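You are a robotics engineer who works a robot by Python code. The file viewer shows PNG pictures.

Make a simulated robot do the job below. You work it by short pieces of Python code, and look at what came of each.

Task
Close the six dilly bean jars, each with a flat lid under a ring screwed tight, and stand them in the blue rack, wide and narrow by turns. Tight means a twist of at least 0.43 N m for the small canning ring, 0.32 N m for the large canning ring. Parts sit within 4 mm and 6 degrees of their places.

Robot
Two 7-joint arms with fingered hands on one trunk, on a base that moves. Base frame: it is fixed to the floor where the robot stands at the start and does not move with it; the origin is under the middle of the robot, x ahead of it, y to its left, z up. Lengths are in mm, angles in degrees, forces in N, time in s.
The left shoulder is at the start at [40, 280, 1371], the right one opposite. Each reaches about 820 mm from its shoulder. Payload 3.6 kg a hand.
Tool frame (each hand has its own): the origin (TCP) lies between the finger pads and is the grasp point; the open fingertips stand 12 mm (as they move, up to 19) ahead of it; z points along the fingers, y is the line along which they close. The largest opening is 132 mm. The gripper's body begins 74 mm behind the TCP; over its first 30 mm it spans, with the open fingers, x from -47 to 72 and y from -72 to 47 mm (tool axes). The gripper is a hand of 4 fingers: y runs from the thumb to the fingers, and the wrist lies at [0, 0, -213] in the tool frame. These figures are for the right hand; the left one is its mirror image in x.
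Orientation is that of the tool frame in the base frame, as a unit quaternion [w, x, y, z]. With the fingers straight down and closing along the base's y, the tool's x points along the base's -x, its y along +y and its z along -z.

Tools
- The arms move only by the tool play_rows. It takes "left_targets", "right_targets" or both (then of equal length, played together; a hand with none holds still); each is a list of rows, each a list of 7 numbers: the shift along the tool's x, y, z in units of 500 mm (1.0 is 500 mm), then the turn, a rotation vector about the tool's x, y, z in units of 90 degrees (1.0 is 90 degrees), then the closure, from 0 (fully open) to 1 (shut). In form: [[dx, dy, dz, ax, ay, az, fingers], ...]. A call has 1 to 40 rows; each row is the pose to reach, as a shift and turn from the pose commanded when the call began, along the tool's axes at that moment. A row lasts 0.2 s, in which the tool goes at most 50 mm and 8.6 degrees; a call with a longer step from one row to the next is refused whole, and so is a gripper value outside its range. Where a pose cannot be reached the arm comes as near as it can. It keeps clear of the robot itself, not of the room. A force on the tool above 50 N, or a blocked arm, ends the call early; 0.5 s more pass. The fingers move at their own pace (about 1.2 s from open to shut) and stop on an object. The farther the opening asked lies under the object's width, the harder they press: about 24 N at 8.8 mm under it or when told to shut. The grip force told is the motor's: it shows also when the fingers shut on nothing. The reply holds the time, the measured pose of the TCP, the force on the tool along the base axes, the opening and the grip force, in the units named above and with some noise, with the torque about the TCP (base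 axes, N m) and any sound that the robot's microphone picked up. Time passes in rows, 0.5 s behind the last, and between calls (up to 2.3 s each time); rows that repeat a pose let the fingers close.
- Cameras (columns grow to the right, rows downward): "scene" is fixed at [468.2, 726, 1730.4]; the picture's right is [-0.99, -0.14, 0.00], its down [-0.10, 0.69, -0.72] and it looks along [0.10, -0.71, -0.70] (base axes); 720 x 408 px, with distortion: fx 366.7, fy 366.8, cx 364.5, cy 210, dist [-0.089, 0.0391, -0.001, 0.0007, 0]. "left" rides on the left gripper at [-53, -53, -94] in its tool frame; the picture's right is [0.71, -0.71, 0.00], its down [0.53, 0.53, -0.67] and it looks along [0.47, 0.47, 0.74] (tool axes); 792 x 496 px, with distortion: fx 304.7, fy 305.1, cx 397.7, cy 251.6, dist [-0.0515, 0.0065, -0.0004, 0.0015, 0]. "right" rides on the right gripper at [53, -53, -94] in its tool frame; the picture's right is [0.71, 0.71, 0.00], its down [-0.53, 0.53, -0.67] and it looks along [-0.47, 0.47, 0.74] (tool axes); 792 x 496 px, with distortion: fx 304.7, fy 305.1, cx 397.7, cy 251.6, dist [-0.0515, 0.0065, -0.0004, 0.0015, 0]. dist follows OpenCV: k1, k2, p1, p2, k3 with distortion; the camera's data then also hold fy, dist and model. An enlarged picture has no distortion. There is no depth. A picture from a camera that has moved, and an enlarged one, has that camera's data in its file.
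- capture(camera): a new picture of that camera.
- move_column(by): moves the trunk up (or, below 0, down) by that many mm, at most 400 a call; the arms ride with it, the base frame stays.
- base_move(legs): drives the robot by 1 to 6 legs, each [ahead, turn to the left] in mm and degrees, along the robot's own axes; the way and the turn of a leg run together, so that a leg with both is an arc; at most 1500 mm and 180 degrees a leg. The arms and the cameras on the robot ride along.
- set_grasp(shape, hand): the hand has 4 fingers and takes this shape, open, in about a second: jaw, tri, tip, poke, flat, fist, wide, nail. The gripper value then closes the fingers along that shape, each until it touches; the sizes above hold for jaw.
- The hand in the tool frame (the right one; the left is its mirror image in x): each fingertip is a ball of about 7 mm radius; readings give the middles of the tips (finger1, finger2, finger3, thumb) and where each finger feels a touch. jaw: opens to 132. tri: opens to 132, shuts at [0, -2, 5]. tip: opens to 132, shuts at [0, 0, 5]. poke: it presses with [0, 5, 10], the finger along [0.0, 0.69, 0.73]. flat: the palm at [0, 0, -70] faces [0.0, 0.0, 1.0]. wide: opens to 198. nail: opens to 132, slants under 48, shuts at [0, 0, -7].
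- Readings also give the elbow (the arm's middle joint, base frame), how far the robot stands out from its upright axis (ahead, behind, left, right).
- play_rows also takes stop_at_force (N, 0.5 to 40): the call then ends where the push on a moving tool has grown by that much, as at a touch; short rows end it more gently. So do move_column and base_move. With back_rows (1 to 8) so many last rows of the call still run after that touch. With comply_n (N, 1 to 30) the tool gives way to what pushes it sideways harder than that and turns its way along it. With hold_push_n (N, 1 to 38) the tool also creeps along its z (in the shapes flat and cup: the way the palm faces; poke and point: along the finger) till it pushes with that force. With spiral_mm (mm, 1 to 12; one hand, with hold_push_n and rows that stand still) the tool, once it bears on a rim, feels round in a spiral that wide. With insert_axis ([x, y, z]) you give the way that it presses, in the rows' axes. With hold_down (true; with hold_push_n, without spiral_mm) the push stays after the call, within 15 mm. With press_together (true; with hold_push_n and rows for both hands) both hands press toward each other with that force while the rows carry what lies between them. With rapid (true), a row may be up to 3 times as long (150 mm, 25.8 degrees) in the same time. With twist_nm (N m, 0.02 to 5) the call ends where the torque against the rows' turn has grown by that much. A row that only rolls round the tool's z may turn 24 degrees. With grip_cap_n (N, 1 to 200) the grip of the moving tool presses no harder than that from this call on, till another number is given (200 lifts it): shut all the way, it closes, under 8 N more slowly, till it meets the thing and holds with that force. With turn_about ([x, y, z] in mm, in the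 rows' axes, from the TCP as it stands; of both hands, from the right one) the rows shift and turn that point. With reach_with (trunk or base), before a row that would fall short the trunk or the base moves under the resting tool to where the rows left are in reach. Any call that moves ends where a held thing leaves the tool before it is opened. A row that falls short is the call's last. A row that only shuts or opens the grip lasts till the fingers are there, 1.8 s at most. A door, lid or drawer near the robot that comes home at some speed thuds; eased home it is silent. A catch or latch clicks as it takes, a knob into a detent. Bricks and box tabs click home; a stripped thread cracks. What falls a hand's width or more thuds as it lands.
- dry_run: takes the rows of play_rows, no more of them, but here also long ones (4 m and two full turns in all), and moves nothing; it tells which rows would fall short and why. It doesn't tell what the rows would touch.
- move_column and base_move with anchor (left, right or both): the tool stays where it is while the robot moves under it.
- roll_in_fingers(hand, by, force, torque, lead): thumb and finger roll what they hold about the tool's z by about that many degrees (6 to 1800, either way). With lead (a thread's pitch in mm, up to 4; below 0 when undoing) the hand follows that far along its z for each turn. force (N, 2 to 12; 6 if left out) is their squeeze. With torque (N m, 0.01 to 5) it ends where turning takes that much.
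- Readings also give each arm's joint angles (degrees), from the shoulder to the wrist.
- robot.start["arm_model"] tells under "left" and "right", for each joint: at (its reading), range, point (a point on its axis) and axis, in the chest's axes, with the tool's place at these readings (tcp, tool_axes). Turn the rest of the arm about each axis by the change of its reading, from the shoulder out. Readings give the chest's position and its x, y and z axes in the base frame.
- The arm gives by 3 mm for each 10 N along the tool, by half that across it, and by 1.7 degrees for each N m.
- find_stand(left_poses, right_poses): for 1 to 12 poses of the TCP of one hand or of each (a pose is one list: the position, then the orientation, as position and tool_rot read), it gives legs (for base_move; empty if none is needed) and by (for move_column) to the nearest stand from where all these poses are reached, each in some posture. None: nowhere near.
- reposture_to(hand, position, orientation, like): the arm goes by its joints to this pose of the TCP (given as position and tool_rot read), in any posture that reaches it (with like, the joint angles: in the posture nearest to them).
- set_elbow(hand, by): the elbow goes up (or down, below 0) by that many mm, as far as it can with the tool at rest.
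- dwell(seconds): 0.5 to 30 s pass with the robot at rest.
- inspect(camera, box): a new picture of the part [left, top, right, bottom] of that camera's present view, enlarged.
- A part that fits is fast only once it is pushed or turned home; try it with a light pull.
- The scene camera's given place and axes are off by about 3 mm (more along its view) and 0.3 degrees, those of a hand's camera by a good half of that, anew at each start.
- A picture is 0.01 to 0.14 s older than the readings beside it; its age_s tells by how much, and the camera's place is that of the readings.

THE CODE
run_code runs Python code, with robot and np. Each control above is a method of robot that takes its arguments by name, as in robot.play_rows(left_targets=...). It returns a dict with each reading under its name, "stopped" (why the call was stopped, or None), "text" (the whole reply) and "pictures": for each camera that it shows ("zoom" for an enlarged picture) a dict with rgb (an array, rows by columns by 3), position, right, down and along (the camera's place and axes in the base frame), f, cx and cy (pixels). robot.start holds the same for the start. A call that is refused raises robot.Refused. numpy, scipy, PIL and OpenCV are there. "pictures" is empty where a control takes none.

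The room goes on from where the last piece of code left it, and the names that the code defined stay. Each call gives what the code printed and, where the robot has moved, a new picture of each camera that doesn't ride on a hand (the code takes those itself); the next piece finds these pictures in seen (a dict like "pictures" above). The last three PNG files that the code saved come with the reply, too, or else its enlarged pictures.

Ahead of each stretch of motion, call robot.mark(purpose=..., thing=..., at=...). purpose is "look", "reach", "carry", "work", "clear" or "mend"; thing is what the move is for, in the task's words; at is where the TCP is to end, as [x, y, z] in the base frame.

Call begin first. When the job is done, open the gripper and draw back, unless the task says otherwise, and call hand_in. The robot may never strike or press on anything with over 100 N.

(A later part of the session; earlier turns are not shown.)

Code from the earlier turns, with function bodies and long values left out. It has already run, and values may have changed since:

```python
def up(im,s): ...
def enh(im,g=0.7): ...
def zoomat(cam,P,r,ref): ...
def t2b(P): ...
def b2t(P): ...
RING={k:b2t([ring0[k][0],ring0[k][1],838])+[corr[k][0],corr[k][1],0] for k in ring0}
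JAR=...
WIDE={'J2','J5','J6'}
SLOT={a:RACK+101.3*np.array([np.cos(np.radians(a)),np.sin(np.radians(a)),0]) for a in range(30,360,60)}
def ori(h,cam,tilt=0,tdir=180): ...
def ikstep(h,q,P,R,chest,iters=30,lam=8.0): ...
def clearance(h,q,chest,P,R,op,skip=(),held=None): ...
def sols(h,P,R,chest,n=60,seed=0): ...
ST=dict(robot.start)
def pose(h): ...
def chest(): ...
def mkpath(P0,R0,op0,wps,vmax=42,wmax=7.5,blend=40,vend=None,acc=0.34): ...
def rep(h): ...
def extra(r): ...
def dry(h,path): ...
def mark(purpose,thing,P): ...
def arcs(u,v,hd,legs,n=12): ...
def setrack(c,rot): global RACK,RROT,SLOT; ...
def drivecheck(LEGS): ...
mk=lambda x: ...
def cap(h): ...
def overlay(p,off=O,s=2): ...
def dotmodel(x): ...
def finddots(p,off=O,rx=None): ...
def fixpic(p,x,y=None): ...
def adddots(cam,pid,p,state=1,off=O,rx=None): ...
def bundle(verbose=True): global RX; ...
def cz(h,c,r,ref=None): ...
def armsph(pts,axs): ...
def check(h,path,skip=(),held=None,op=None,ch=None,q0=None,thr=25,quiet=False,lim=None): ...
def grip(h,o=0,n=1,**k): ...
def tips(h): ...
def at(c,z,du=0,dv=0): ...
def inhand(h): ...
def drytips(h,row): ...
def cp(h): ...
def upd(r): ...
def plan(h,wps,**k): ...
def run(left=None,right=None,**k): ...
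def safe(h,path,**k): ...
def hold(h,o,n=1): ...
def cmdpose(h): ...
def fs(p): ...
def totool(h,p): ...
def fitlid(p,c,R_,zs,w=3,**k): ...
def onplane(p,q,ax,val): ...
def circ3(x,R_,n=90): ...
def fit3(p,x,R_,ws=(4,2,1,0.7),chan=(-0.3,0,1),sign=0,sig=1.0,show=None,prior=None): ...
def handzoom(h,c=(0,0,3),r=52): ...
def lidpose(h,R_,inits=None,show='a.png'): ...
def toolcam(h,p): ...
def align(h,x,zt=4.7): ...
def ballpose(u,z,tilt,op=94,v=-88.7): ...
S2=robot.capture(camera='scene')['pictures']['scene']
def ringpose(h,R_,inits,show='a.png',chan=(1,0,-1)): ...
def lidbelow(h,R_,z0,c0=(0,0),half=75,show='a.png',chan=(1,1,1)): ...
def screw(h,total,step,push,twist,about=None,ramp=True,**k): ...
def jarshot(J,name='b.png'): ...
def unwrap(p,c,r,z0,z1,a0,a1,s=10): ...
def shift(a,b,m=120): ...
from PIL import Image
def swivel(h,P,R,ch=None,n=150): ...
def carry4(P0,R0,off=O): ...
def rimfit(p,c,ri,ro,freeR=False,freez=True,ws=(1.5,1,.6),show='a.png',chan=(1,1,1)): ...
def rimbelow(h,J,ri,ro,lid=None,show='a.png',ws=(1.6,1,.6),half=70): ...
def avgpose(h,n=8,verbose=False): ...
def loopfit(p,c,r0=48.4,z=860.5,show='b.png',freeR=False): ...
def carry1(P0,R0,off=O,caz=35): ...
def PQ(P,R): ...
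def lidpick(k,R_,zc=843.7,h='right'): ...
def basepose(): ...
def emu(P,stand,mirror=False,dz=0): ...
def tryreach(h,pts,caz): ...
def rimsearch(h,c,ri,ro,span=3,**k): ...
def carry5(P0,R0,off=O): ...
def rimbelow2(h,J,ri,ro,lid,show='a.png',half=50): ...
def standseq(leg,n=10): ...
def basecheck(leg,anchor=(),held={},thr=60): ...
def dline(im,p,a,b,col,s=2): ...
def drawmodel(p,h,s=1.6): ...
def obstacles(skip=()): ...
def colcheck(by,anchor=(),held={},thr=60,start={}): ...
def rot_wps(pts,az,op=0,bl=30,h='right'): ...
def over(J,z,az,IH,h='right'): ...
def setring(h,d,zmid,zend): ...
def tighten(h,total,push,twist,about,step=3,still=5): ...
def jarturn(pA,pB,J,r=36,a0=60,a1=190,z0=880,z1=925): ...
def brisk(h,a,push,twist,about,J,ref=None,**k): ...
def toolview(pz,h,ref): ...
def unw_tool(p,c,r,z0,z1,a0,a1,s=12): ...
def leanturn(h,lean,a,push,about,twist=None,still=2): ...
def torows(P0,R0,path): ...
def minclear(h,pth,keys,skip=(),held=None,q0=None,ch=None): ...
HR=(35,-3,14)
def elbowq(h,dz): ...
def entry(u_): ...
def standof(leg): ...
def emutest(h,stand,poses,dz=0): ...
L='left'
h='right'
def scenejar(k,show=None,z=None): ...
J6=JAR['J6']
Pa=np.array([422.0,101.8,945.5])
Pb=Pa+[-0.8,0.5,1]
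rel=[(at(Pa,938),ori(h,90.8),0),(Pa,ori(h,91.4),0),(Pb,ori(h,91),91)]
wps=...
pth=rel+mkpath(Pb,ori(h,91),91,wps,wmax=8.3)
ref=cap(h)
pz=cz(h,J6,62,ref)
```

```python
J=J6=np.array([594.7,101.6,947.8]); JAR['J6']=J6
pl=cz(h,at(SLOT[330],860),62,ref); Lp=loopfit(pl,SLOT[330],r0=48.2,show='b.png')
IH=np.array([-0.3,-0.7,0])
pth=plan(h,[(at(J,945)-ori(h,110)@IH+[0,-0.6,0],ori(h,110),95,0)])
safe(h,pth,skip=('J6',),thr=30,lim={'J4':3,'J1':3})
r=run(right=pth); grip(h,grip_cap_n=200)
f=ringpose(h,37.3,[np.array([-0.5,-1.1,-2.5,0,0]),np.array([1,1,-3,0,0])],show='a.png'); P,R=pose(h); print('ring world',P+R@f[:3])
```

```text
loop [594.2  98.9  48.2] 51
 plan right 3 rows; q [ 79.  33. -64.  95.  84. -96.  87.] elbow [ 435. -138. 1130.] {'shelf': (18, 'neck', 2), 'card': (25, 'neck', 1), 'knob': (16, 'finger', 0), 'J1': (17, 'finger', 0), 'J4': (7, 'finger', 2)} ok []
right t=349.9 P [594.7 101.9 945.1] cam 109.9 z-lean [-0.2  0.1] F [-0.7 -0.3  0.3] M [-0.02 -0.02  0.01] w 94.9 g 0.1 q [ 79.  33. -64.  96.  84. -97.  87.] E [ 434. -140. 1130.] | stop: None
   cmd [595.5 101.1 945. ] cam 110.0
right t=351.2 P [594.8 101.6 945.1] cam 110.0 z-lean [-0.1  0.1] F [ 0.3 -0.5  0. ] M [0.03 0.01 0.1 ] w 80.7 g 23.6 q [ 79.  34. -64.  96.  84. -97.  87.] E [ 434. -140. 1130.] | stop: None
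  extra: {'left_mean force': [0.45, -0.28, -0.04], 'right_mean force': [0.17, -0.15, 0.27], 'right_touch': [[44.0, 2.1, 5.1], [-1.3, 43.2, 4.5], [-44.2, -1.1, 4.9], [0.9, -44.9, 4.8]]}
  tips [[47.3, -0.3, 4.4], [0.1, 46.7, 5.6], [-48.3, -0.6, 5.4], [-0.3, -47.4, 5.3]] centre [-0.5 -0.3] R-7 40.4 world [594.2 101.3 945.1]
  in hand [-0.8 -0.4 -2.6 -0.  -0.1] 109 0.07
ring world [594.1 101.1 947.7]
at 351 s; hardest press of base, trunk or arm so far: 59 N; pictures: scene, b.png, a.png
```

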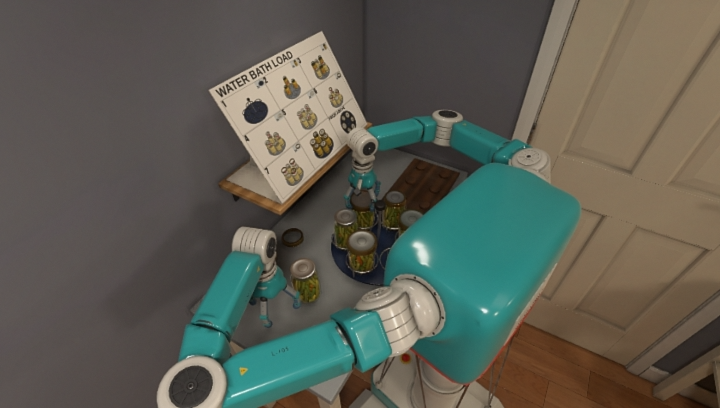

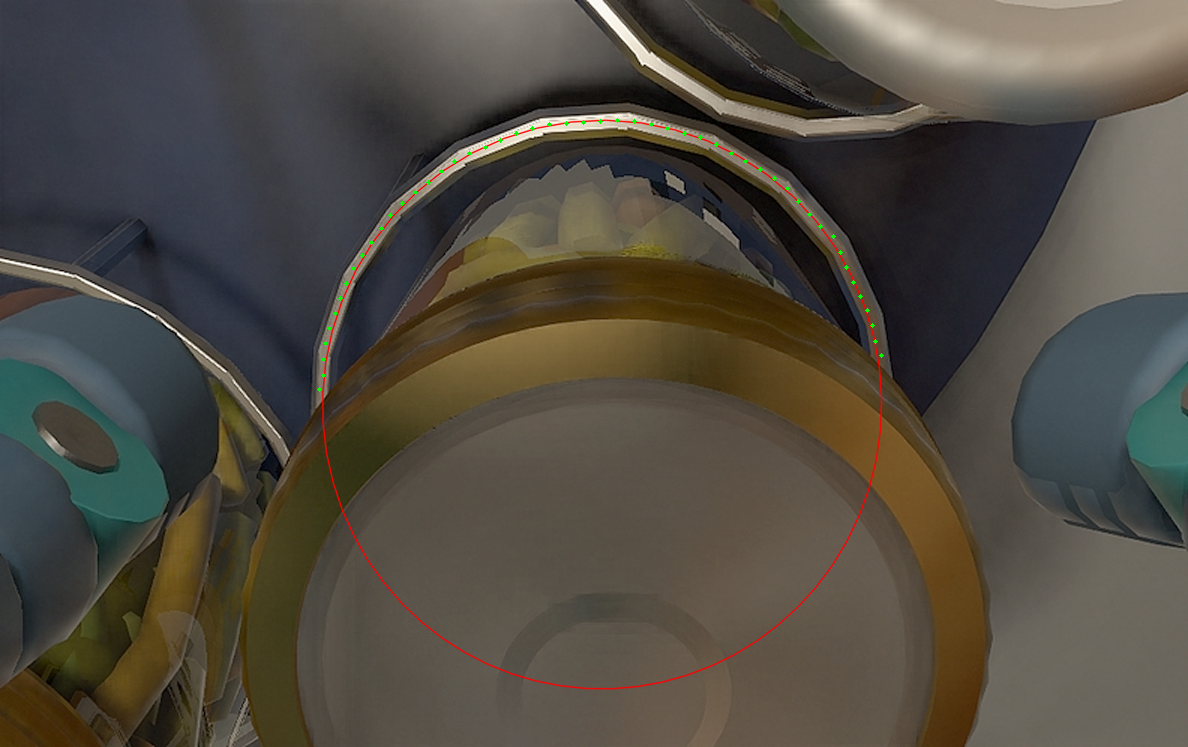

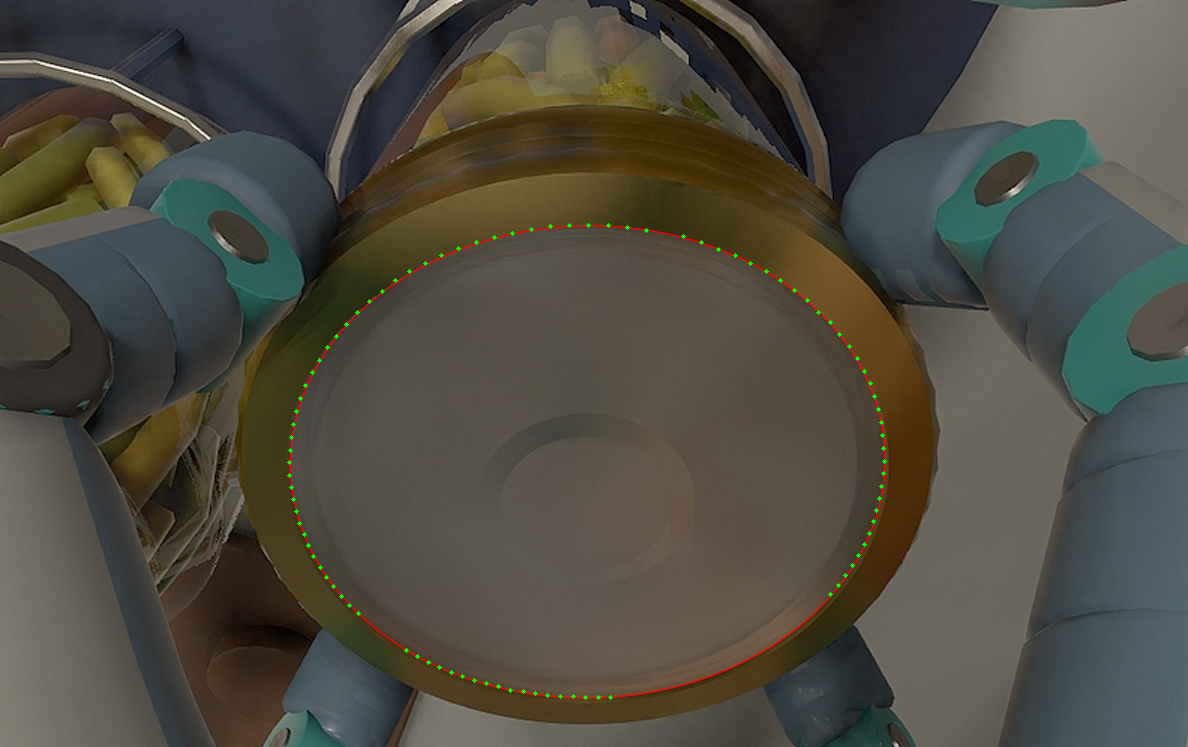

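```python
IH=np.array([-0.7,-0.4,0]); mark('work','large canning ring',at(J,943))
pB=jarshot(J,'c.png')
r=tighten(h,7,34,None,IH,step=2.33,still=7)
pC=jarshot(J,'a.png'); print(jarturn(pB,pC,J))
```

```text
right t=353.8 P [595.8 101.2 943.4] cam 104.2 z-lean [0.3 0.2] F [-1.2 -3.  32.6] M [-0.08  0.33  0.62] w 80.4 g 24.0 q [ 78.  33. -63.  95.  83. -97.  92.] E [ 434. -137. 1125.] | stop: None
  extra: {'right_still pressing with': 34, 'right_touch': [[43.5, 0.8, 5.0], [-1.3, 42.7, 5.4], [-44.4, -1.7, 3.8], [1.0, -44.7, 4.9]]}
  tips [[47.3, -0.3, 4.4], [0.1, 46.7, 5.6], [-47.8, 0.2, 3.9], [-0.3, -47.4, 5.3]] centre [-0.3 -0.3] R-7 40.3 world [595.4 101.1 943.4]
  turned 5.9 cmd [595.3 101.2 926. ]
(-1.0, 0.8)
at 354 s; hardest press of base, trunk or arm so far: 59 N; pictures: scene, c.png, a.png
```

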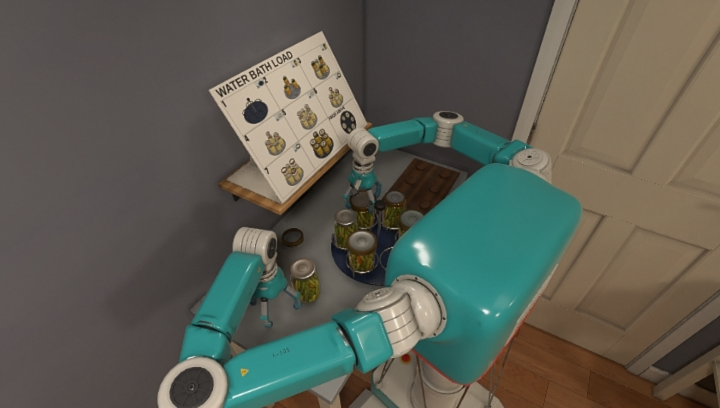

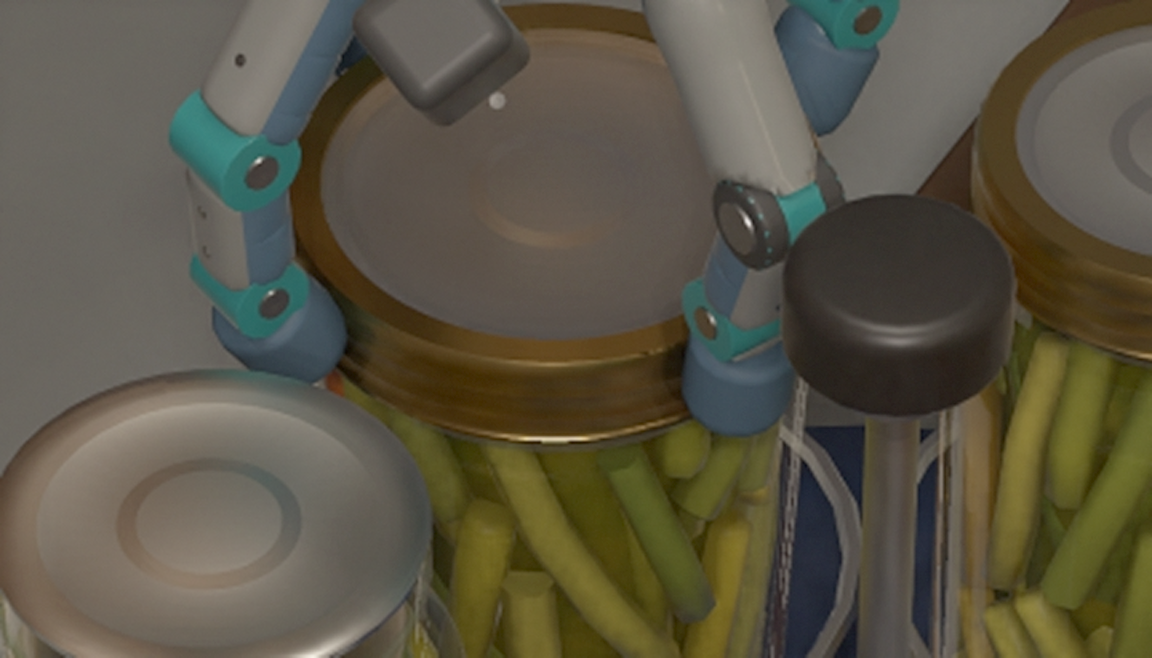

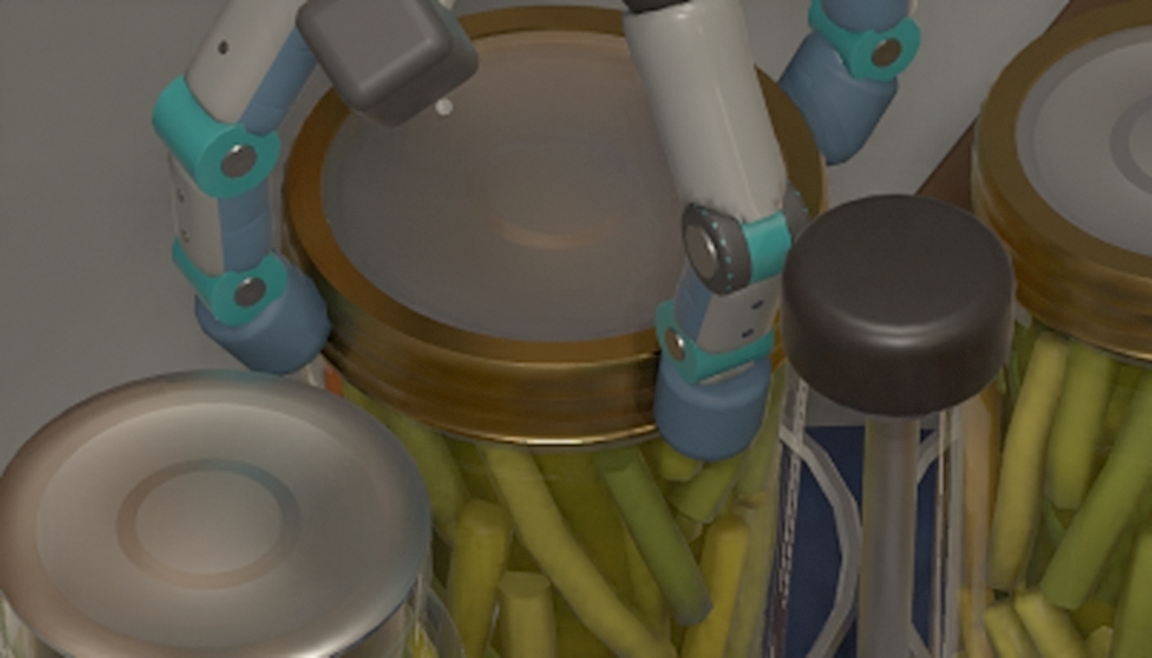

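```python
Pa=np.array([595.2,101.2,944.5])
rel=[(at(Pa,935),ori(h,103.6),0),(Pa,ori(h,104.3),0),(Pa+[0,0,1],ori(h,104.3),95)]
wps=[(at(Pa,982),ori(h,105),96,12),(np.array([560,20,990.]),ori(h,110),96,40),(np.array([505,-70,995.]),ori(h,115),96,0)]
pr=rel+mkpath(Pa+[0,0,1],ori(h,104.3),95,wps)
safe(h,pr,skip=('J6',),thr=40,lim={'rightwall':25,'J4':3})
pl=plan(L,[(np.array([715,520,895.]),ori(L,82),110,40),(np.array([795,480,845.]),ori(L,90),118,0)])
safe(L,pl,thr=40)
mark('clear','large canning ring',Pa); r=run(right=pr[:3])
mark('reach','small canning ring',pl[-1][0]); r=run(right=pr[3:],left=pl)
pz=cz(L,RING['r1'],55); x=rimfit(pz,RING['r1'],28.8,34.5,ws=(4,2.5,1.5,1,.6),chan=(1,0,-1))
Image.fromarray(up(cap(L)['rgb'],1.6)).save('b.png')
for k in ('J1','J2','J6'): scenejar(k)
```

```text
plan right 11 rows; q [ 69.  67. -52. 117.  94. -99.  71.] elbow [ 302. -271. 1160.] {'shelf': (18, 'neck', 3), 'card': (25, 'neck', 3), 'rightwall': (35, 'elbow', 10), 'knob': (17, 'finger', 3), 'J1': (14, 'finger', 2), 'J4': (11, 'finger', 3)} ok []
 plan left 9 rows; q [  60.   50.  -55.   71. -105.   88.   89.] elbow [ 569.  659. 1078.] {'backwall': (10, 'finger', 8), 'table': (12, 'finger', 8), 'J3': (38, 'finger', 3), 'r1': (30, 'finger', 7)} ok []
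right t=355.0 P [596.8 101.  945.8] cam 104.3 z-lean [-0.1  0.1] F [ 0.6  0.2 -0.2] M [ 0.01 -0.02  0.02] w 87.7 g 0.1 q [ 79.  33. -63.  95.  84. -97.  92.] E [ 435. -138. 1129.] | stop: None
   cmd [595.  101.2 945.1] cam 104.3
left t=357.5 P [796.5 478.3 844.3] cam 90.1 z-lean [-0.2  0. ] F [0.2 1.4 0.1] M [-0.03 -0.01 -0.02] w 118.2 g 0.0 q [  60.   50.  -55.   72. -105.   88.   90.] E [ 571.  659. 1081.] | stop: None
   cmd [794.9 479.9 845. ] cam 90.0
right t=357.5 P [506.6 -70.3 994. ] cam 114.9 z-lean [-0.1  0.1] F [ 1.   0.4 -0.1] M [-0.04  0.01 -0.02] w 94.4 g 0.0 q [ 69.  67. -52. 118.  94. -99.  71.] E [ 303. -271. 1163.] | stop: None
   cmd [505.1 -69.9 995.1] cam 115.0
  rim [796.9 372.4 838.2  28.8  34.5] 111
J1  rim [506.7  51.1 956.   28.8  34.5] 106
J2  rim [510.5 255.9 948.5  37.3  43. ] 91
J6  rim [594.3 103.  948.5  37.3  43. ] 75
at 357 s; hardest press of base, trunk or arm so far: 59 N; pictures: scene, a.png, b.png
```

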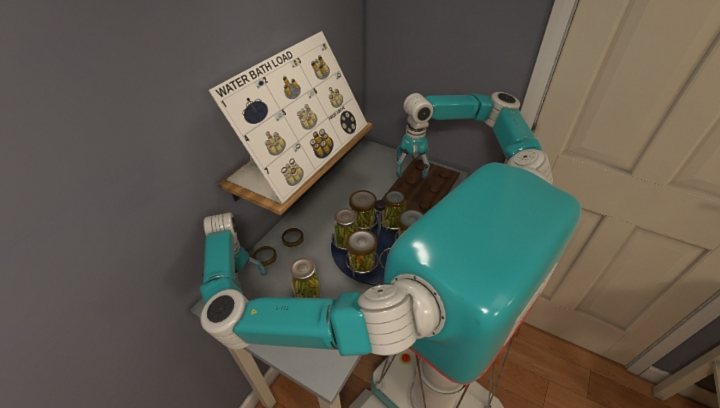

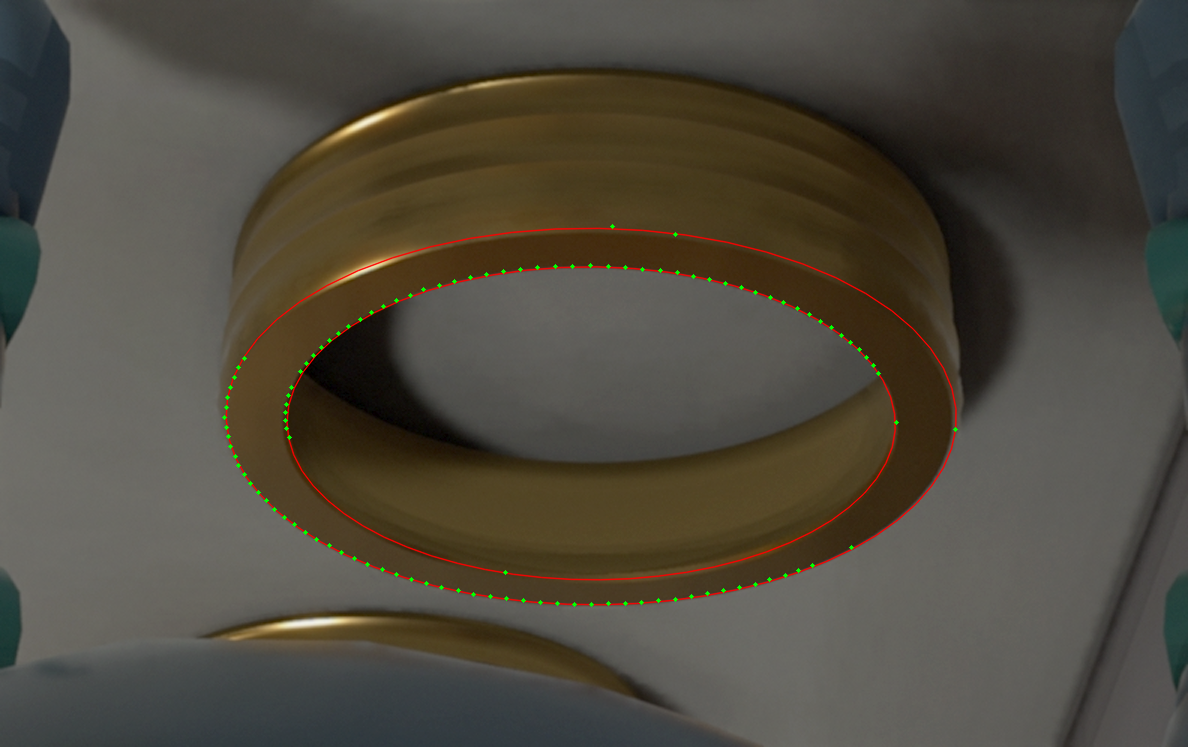

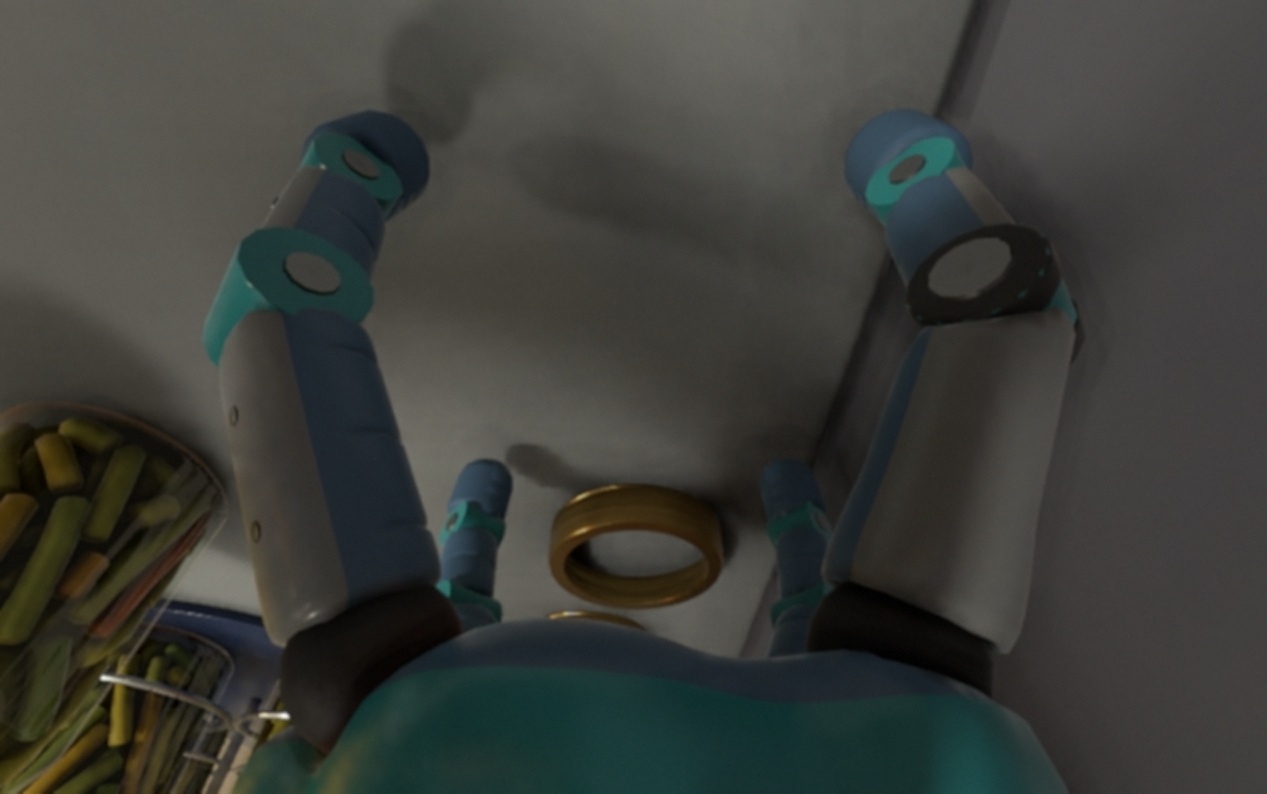

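```python
h='left'; RING['r1']=np.array([796.9,372.8,838.])
T=np.array([796.0,373.2,836.])
def ent(): return plan(h,[(np.array([T[0],452,839.]),ori(h,90),118,12),(at(T,836.5,0,10),ori(h,90),116,4),(T,ori(h,90),96,0)],vmax=26)
for dz in (0,-20,-35): check(h,ent(),q0=elbowq(h,dz),skip=('r1',),thr=30,lim={'table':1})
```

```text
plan left 7 rows; q [  67.   35.  -58.   62. -108.   88.   95.] elbow [ 590.  576. 1070.] {'shelf': (14, 'forearm', 6), 'backwall': (10, 'finger', 3), 'table': (3, 'finger', 5), 'r2': (26, 'finger', 6), 'brL': (10, 'forearm', 6)} ok []
 plan left 7 rows; q [  63.   33.  -51.   62. -115.   91.   94.] elbow [ 585.  572. 1054.] {'shelf': (16, 'forearm', 6), 'backwall': (10, 'finger', 3), 'table': (3, 'finger', 5), 'r2': (26, 'finger', 6), 'brL': (10, 'wrist', 4)} ok []
 plan left 7 rows; q [  61.   31.  -45.   62. -120.   94.   92.] elbow [ 581.  567. 1042.] {'shelf': (16, 'wrist', 3), 'backwall': (10, 'finger', 3), 'table': (3, 'finger', 5), 'r2': (26, 'finger', 6), 'brL': (10, 'wrist', 4)} ok []
at 357 s; hardest press of base, trunk or arm so far: 59 N; pictures: none, as the robot has not moved
```

```python
pth=ent(); safe(h,pth,skip=('r1',),thr=30,lim={'table':1})
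mark('reach','small canning ring',T); r=run(left=pth)
pz=cz(h,RING['r1'],55); x=rimfit(pz,RING['r1'],28.8,34.5,ws=(2.5,1.5,1,.6),chan=(1,0,-1))
```

```text
plan left 7 rows; q [  67.   35.  -58.   62. -108.   88.   95.] elbow [ 590.  576. 1070.] {'shelf': (14, 'forearm', 6), 'backwall': (10, 'finger', 3), 'table': (3, 'finger', 5), 'r2': (26, 'finger', 6), 'brL': (10, 'forearm', 6)} ok []
left t=359.3 P [797.1 372.5 835.1] cam 90.1 z-lean [-0.2  0.2] F [0.8 0.1 0. ] M [-0.01 -0.03  0.03] w 98.2 g 10.5 q [  67.   35.  -58.   61. -108.   88.   95.] E [ 590.  577. 1071.] | stop: None
   cmd [795.9 373.2 836. ] cam 90.0
  rim [795.2 372.2 837.1  28.8  34.5] 125
at 359 s; hardest press of base, trunk or arm so far: 59 N; pictures: scene, a.png
```

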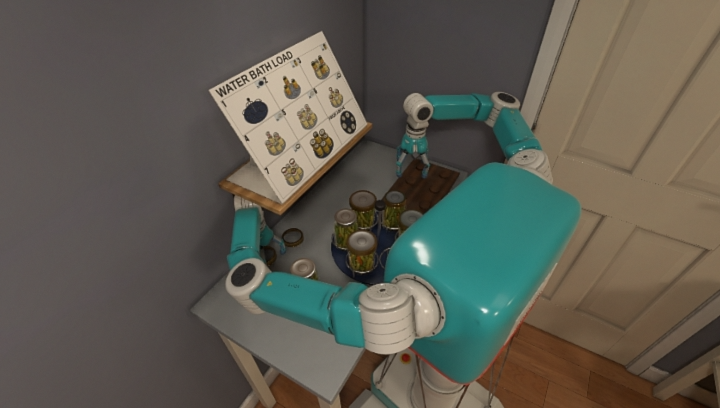

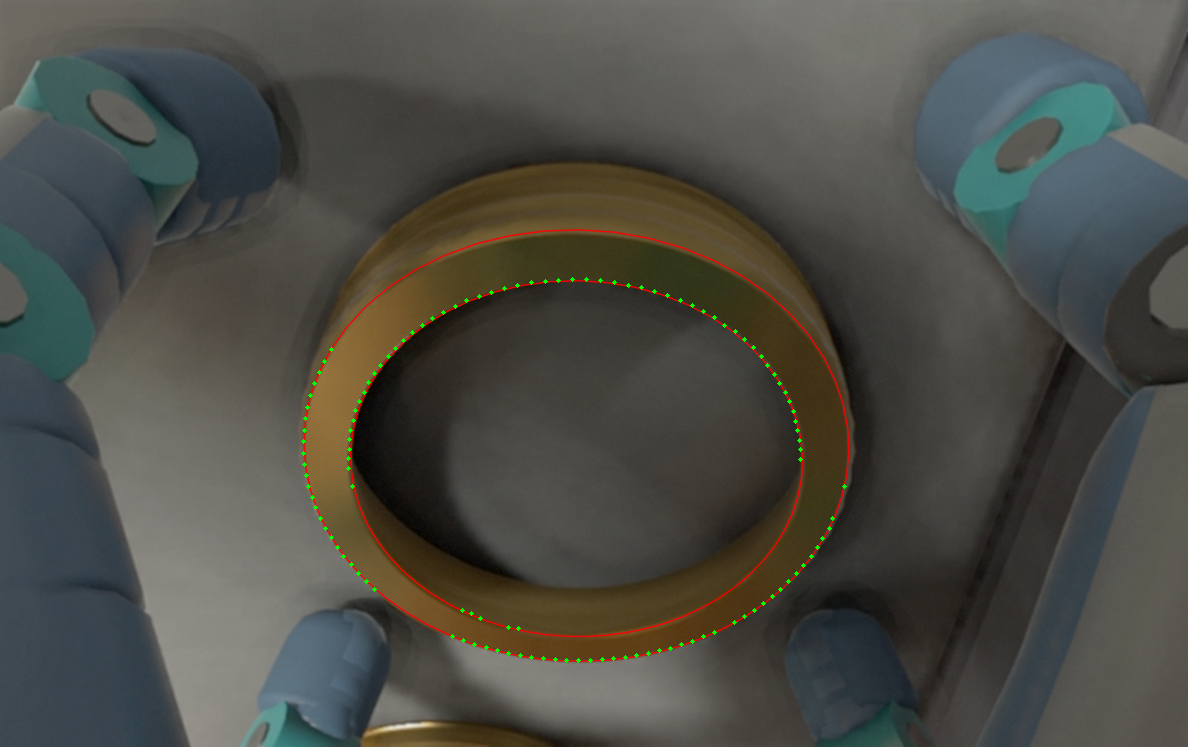

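```python
P0,R0=cp(h); T=P0+[-1.8,-0.4,0.2]
r=run(left=[(T,R0,80),(T,R0,0),(T,R0,0)],grip_cap_n=200); tips(h)
f=ringpose(h,28.8,[np.array([0,0,-3.,0,0]),np.array([1,1,-2.,0,0]),np.array([-1,-1,-2.,0,0])])
IH=np.r_[(f[:2]+inhand(h)[:2])/2,0]; RING.pop('r1',None); J=JAR['J4']; P0,R0=cp(h)
wps=[(P0+[0,6,4],R0,0,3),(np.array([792,462,841.]),ori(h,90),0,22),(np.array([715,488,900.]),ori(h,90),0,35),(np.array([612,482,985.]),ori(h,92),0,35),(np.array([580,385,992.]),ori(h,95),0,35),(at(J,990)-ori(h,100)@IH,ori(h,100),0,12),over(J,973,100,IH,h)]
pth=plan(h,wps)
safe(h,pth,op=66,held=HR,thr=40,lim={'table':1,'J4':0,'brL':6})
print(robot.dry_run(left_targets=torows(*cp(h),pth+[over(J,945,a,IH,h)[:3] for a in range(100,-201,-20)]))['text'].split('\n')[0])
```

```text
left t=361.4 P [794.9 372.5 835.6] cam 90.1 z-lean [-0.2  0. ] F [ 0.3  0.2 -0.1] M [-0.01 -0.03  0.01] w 65.1 g 24.3 q [  67.   35.  -58.   62. -108.   88.   95.] E [ 589.  577. 1072.] | stop: None
   cmd [794.2 372.9 836. ] cam 90.0
  extra: {'left_mean force': [0.25, -0.02, -0.11], 'left_touch': [[-36.1, 0.3, 4.7], [0.5, 35.1, 5.0], [35.5, -0.3, 5.0], [-0.5, -35.8, 5.1]], 'right_mean force': [0.34, 0.23, 0.03]}
  tips [[-38.4, 0.0, 5.4], [0.4, 38.7, 5.2], [39.7, -0.5, 5.3], [0.3, -39.1, 4.8]] centre [ 0.7 -0.2] R-7 32.0 world [795.5 372.2 835.6]
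  in hand [ 0.1 -0.7 -2.5  0.3 -0.1] 112 0.07
 plan left 17 rows; q [ 82.  23. -60.  91. -97. 102. 151.] elbow [ 598.  483. 1129.] {'shelf': (8, 'forearm', 16), 'card': (14, 'forearm', 16), 'backwall': (22, 'wrist', 0), 'table': (6, 'held', 1), 'knob': (35, 'finger', 16), 'J2': (17, 'finger', 16), 'J3': (1, 'finger', 7), 'J4': (1, 'held', 16), 'J6': (20, 'held', 16), 'brL': (7, 'wrist', 0)} BAD [('J3', 'finger', 1, 7), ('shelf', 'forearm', 8, 16)]
Traceback (most recent call last):
  File "code218", line 7, in <module>
    safe(h,pth,op=66,held=HR,thr=40,lim={'table':1,'J4':0,'brL':6})
    ~~~~^^^^^^^^^^^^^^^^^^^^^^^^^^^^^^^^^^^^^^^^^^^^^^^^^^^^^^^^^^^
  File "code33", line 28, in safe
    if check.bad: raise RuntimeError('clearance')
                  ^^^^^^^^^^^^^^^^^^^^^^^^^^^^^^^
RuntimeError: clearance
at 361 s; hardest press of base, trunk or arm so far: 59 N; pictures: scene, a.png
```

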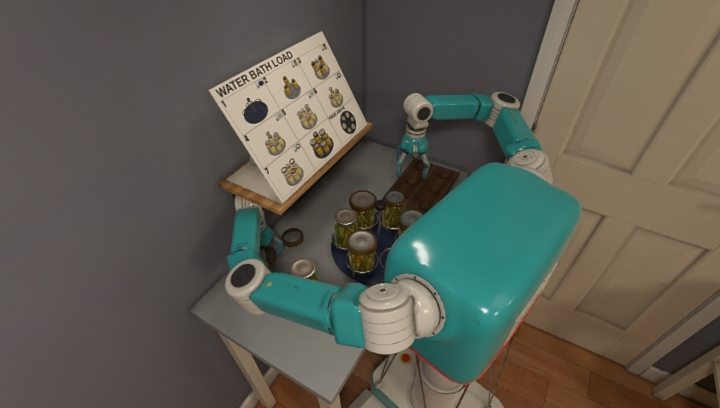

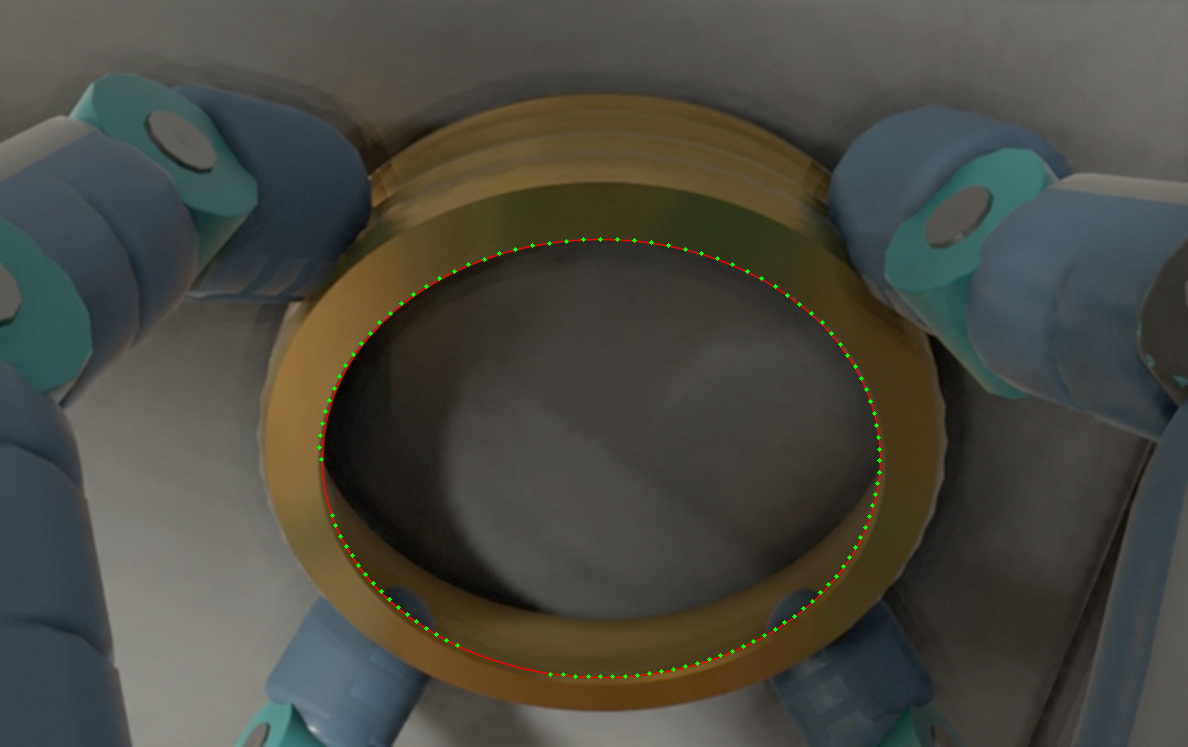

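```python
wps=[(P0+[0,6,4],R0,0,3),(np.array([792,462,841.]),ori(h,90),0,22),(np.array([722,488,935.]),ori(h,88),0,35),(np.array([615,490,995.]),ori(h,86),0,35),(np.array([578,390,994.]),ori(h,86),0,35),(np.array([580,260,992.]),ori(h,90),0,30),(at(J,988)-ori(h,94)@IH,ori(h,94),0,12),over(J,973,94,IH,h)]
pth=plan(h,wps)
q=check(h,pth,op=66,held=HR,thr=40,lim={'table':1,'J4':0,'brL':6})
qq=np.array(ST['left_joint angles'],float)
for P,R,o in pth:
    qq,e=ikstep(h,qq,P,R,chest()); c,pts=clearance(h,qq,chest(),P,R,66); print(P.round(0),qq.round(0),pts[3].round(0),round(c['shelf'][0]),c['shelf'][1],round(c['card'][0]))
swivel(h,at(J,952),ori(h,94))
```

```text
plan left 18 rows; q [ 82.  23. -60.  91. -97. 102. 145.] elbow [ 598.  483. 1131.] {'shelf': (8, 'forearm', 17), 'card': (14, 'forearm', 17), 'backwall': (22, 'wrist', 0), 'table': (6, 'held', 1), 'knob': (32, 'finger', 17), 'J2': (17, 'finger', 17), 'J3': (16, 'finger', 7), 'J4': (1, 'held', 17), 'J6': (21, 'held', 17), 'brL': (7, 'wrist', 0)} ok []
[794. 384. 840.] [  66.   37.  -58.   64. -108.   88.   95.] [ 590.  588. 1072.] 10 forearm 38
[793. 409. 840.] [  64.   41.  -57.   68. -107.   88.   95.] [ 586.  610. 1072.] 13 wrist 47
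[792. 446. 841.] [  62.   46.  -56.   71. -106.   88.   93.] [ 578.  640. 1074.] 24 wrist 61
[775. 468. 864.] [  60.   52.  -55.   80. -104.   90.   95.] [ 569.  672. 1084.] 29 wrist 58
[751. 477. 896.] [  60.   57.  -53.   89. -101.   93.   98.] [ 561.  695. 1099.] 34 wrist 54
[727. 485. 926.] [ 60.  62. -50.  97. -98.  96. 102.] [ 552.  714. 1113.] 45 wrist 61
[695. 488. 950.] [ 59.  66. -48. 106. -95.  98. 106.] [ 542.  731. 1125.] 48 neck 66
[660. 489. 970.] [ 59.  69. -46. 114. -91.  99. 111.] [ 533.  745. 1136.] 50 neck 67
[626. 485. 988.] [ 60.  72. -43. 122. -87. 101. 117.] [ 528.  752. 1146.] 51 palm 73
[602. 455. 995.] [ 63.  67. -44. 125. -86. 103. 125.] [ 544.  731. 1143.] 32 palm 57
[588. 418. 994.] [ 66.  60. -47. 126. -87. 104. 132.] [ 565.  698. 1136.] 31 palm 48
[580. 379. 994.] [ 70.  53. -50. 124. -88. 105. 138.] [ 583.  659. 1132.] 37 palm 48
[579. 339. 993.] [ 73.  46. -52. 119. -90. 105. 142.] [ 596.  618. 1130.] 38 palm 49
[579. 299. 993.] [ 76.  39. -55. 113. -91. 105. 144.] [ 603.  578. 1131.] 38 palm 48
[582. 260. 992.] [ 79.  33. -57. 106. -93. 105. 146.] [ 604.  539. 1133.] 26 forearm 35
[590. 224. 990.] [ 82.  27. -58.  98. -95. 104. 146.] [ 602.  505. 1136.] 15 forearm 25
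[597. 201. 985.] [ 83.  23. -59.  92. -96. 103. 145.] [ 599.  484. 1137.] 13 forearm 18
[597. 199. 973.] [ 82.  23. -60.  91. -97. 102. 145.] [ 598.  483. 1131.] 8 forearm 14
   [ 579.  469. 1062.] [  71.   15.  -48.   91. -112.  113.  141.] {'shelf': (14, 'forearm'), 'brL': (36, 'forearm')}
   [ 597.  485. 1119.] [  80.   23.  -62.   92.   81. -100.  -35.] {'shelf': (2, 'forearm'), 'card': (10, 'forearm'), 'brL': (30, 'forearm')}
   [ 601.  489. 1156.] [ 87.  26. -70.  92.  88. -92. -35.] {'shelf': (15, 'forearm'), 'card': (19, 'forearm'), 'brL': (45, 'forearm')}
   [ 599.  487. 1202.] [ 96.  28. -82.  92.  97. -82. -35.] {}
   [ 591.  478. 1241.] [104.  28. -92.  92. 105. -73. -37.] {}
   [ 578.  466. 1275.] [ 111.   28. -101.   92.  -67.   65.  141.] {}
   [ 562.  451. 1304.] [ 118.   26. -110.   92.  121.  -58.  -44.] {}
   [ 537.  428. 1332.] [ 125.   22. -121.   91.  134.  -51.  -51.] {}
   [ 512.  404. 1351.] [ 132.   17. -129.   91.  -33.   45.  120.] {}
at 361 s; hardest press of base, trunk or arm so far: 59 N; pictures: none, as the robot has not moved
```

```python
p1=plan(h,wps[:4]+[(np.array([580,400,994.]),ori(h,86),0,0)])
safe(h,p1,op=66,held=HR,thr=30,lim={'table':1,'brL':6})
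mark('carry','small canning ring',at(J,957)); r=run(left=p1)
r=upd(robot.set_elbow(hand='left',by=float(np.clip(1205-b2t(ST['left_elbow'])[2],0,80)))); rep(h)
p2=plan(h,wps[5:])
safe(h,p2,op=66,held=HR,thr=40,lim={'J4':0,'shelf':14})
print(robot.dry_run(left_targets=torows(*cp(h),p2+[over(J,940,a,IH,h)[:3] for a in range(94,-207,-20)]))['text'].split('\n')[0])
r=run(left=p2); tips(h)
f=ringpose(h,28.8,[np.array([0.1,-0.7,-2.5,0,0])],show='b.png')
P,R=pose(h); z0=P[2]-J[2]
c,fr=lidbelow(h,33.5,z0,(R.T@(J-P))[:2]); print('lid world',P+R@c,'ring world',P+R@f[:3])
```

```text
plan left 13 rows; q [ 68.  57. -48. 126. -87. 104. 136.] elbow [ 574.  680. 1134.] {'shelf': (10, 'forearm', 0), 'backwall': (22, 'wrist', 0), 'table': (6, 'held', 1), 'J3': (18, 'finger', 7), 'brL': (7, 'wrist', 0)} ok []
left t=364.5 P [579.1 397.6 993.6] cam 86.2 z-lean [-0.1  0. ] F [-0.4 -0.1  0.8] M [ 0.01  0.02 -0.03] w 65.0 g 24.0 q [ 73.  60. -55. 126. -85.  99. 136.] E [ 572.  683. 1160.] | stop: None
   cmd [580.1 399.9 994. ] cam 86.0
  extra: {'left_touch': [[-34.4, -0.3, 5.1], [0.0, 35.9, 4.9], [36.2, 0.2, 4.9], [0.1, -35.7, 4.7]]}
left t=365.5 P [578.9 398.4 994.2] cam 86.2 z-lean [-0.1  0. ] F [-0.  -0.8 -0.6] M [-0.02 -0.01  0.02] w 65.0 g 24.1 q [ 84.  65. -68. 126. -81.  89. 135.] E [ 569.  689. 1210.] | stop: None
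 plan left 8 rows; q [ 93.  28. -74.  92. -86.  89. 145.] elbow [ 600.  489. 1189.] {'shelf': (19, 'neck', 7), 'card': (25, 'neck', 7), 'knob': (32, 'finger', 7), 'J2': (17, 'finger', 7), 'J3': (29, 'held', 1), 'J4': (1, 'held', 7), 'J6': (21, 'held', 7)} ok []
every row is in reach
left t=367.6 P [598.4 198.5 973.6] cam 94.0 z-lean [-0.  -0.1] F [ 0.5 -0.7 -0.3] M [ 0.01  0.03 -0.03] w 65.0 g 24.5 q [ 93.  28. -74.  92. -86.  89. 146.] E [ 600.  487. 1190.] | stop: None
   cmd [596.8 199.3 973. ] cam 94.0
  extra: {'left_touch': [[-34.6, -0.2, 4.3], [-0.4, 34.8, 4.9], [35.0, -0.6, 5.1], [1.1, -35.7, 5.2]]}
  tips [[-38.4, 0.0, 5.4], [0.4, 38.7, 5.2], [39.7, -0.5, 5.3], [0.3, -39.1, 4.8]] centre [ 0.7 -0.2] R-7 32.0 world [599.  198.3 973.6]
  in hand [ 0.2 -1.2 -3.2  0.6  0.1] 88 0.08
  lid in hand [ 0.4 -1.3 18.6] free [ 0.2 -1.5 18.4] 71
lid world [599.6 199.2 955. ] ring world [599.3 199.3 976.8]
at 368 s; hardest press of base, trunk or arm so far: 59 N; pictures: scene, b.png, a.png
```

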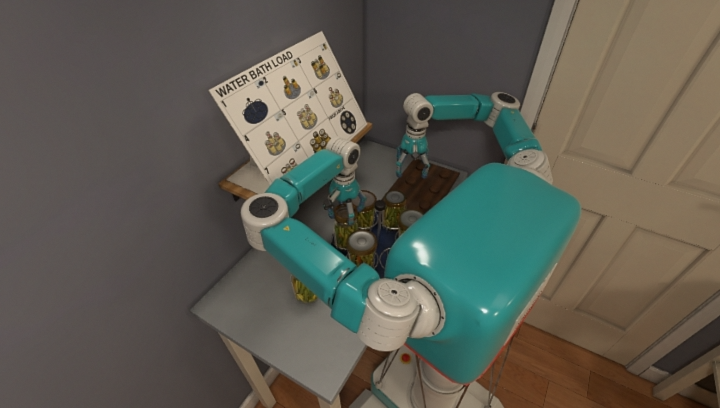

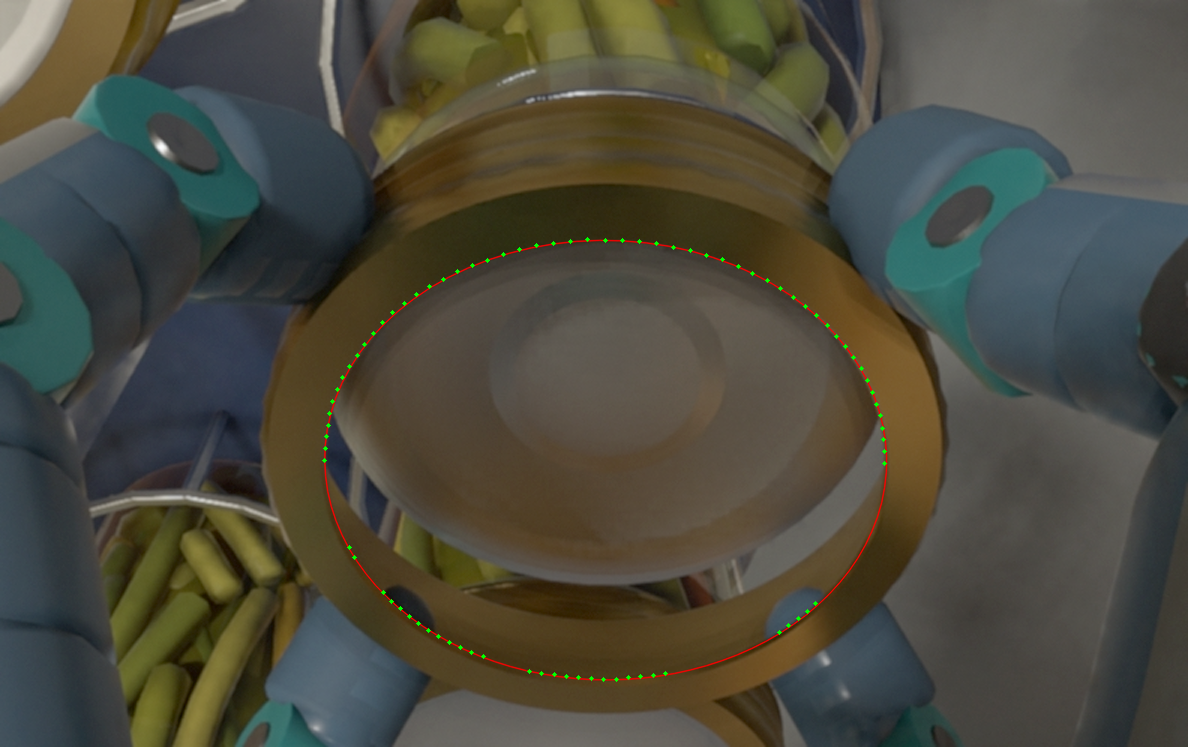

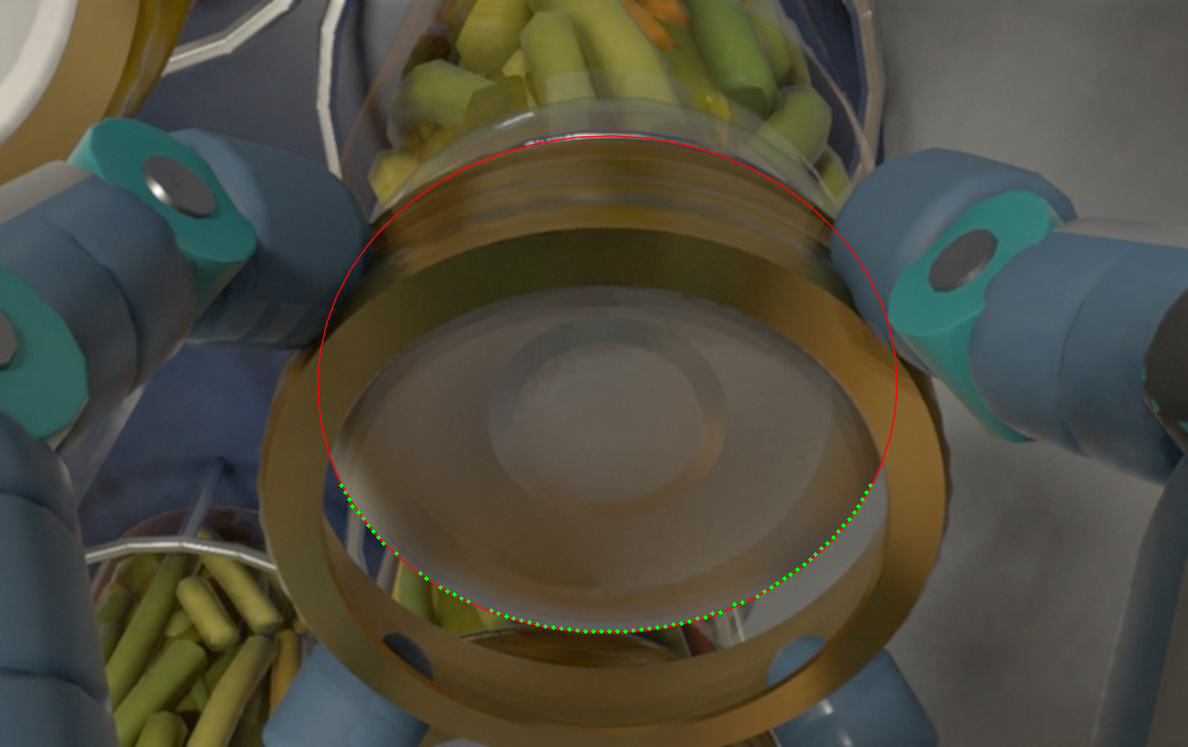

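```python
IH=np.array([0.3,-0.7,0])
r=setring(h,np.array([0.9,-0.1]),968,953); tips(h)
f=ringpose(h,28.8,[np.array([0.1,-0.8,-2.6,0,0])],show='b.png')
P,R=pose(h); print('ring world',P+R@f[:3], 'top-lid',(P+R@f[:3])[2]-J[2])
pA=jarshot(J,'a.png')
```

```text
left t=368.9 P [597.5 197.8 967.4] cam 94.0 z-lean [-0.  -0.1] F [ 1.2 -0.1  1.6] M [ 0.09 -0.02 -0.04] w 65.4 g 23.7 q [ 92.  27. -74.  92. -87.  89. 145.] E [ 601.  488. 1186.] | stop: stopped in row 4 (left hand): the force on the tool changed by as much as was asked; the commanded pose now lies on the row's line, as far along as the tool got
   cmd [597.7 199.1 967. ] cam 94.0
  extra: {'left_touch': [[-35.1, -0.5, 3.9], [0.1, 35.1, 5.1], [36.5, 0.2, 4.9], [0.5, -35.9, 4.8]], 'stopped in row 4 (left hand)': "the force on the tool changed by as much as was asked; the commanded pose now lies on the row's line, as far along as the tool got"}
  tips [[-38.4, 0.0, 5.4], [0.4, 38.7, 5.2], [39.7, -0.5, 5.3], [0.3, -39.4, 5.1]] centre [ 0.6 -0.4] R-7 32.1 world [598.2 197.7 967.4]
  in hand [ 0.5 -1.  -2.9  0.4 -0.7] 95 0.06
ring world [598.6 198.3 970.3] top-lid 15.259546452081395
at 369 s; hardest press of base, trunk or arm so far: 59 N; pictures: scene, b.png, a.png
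```

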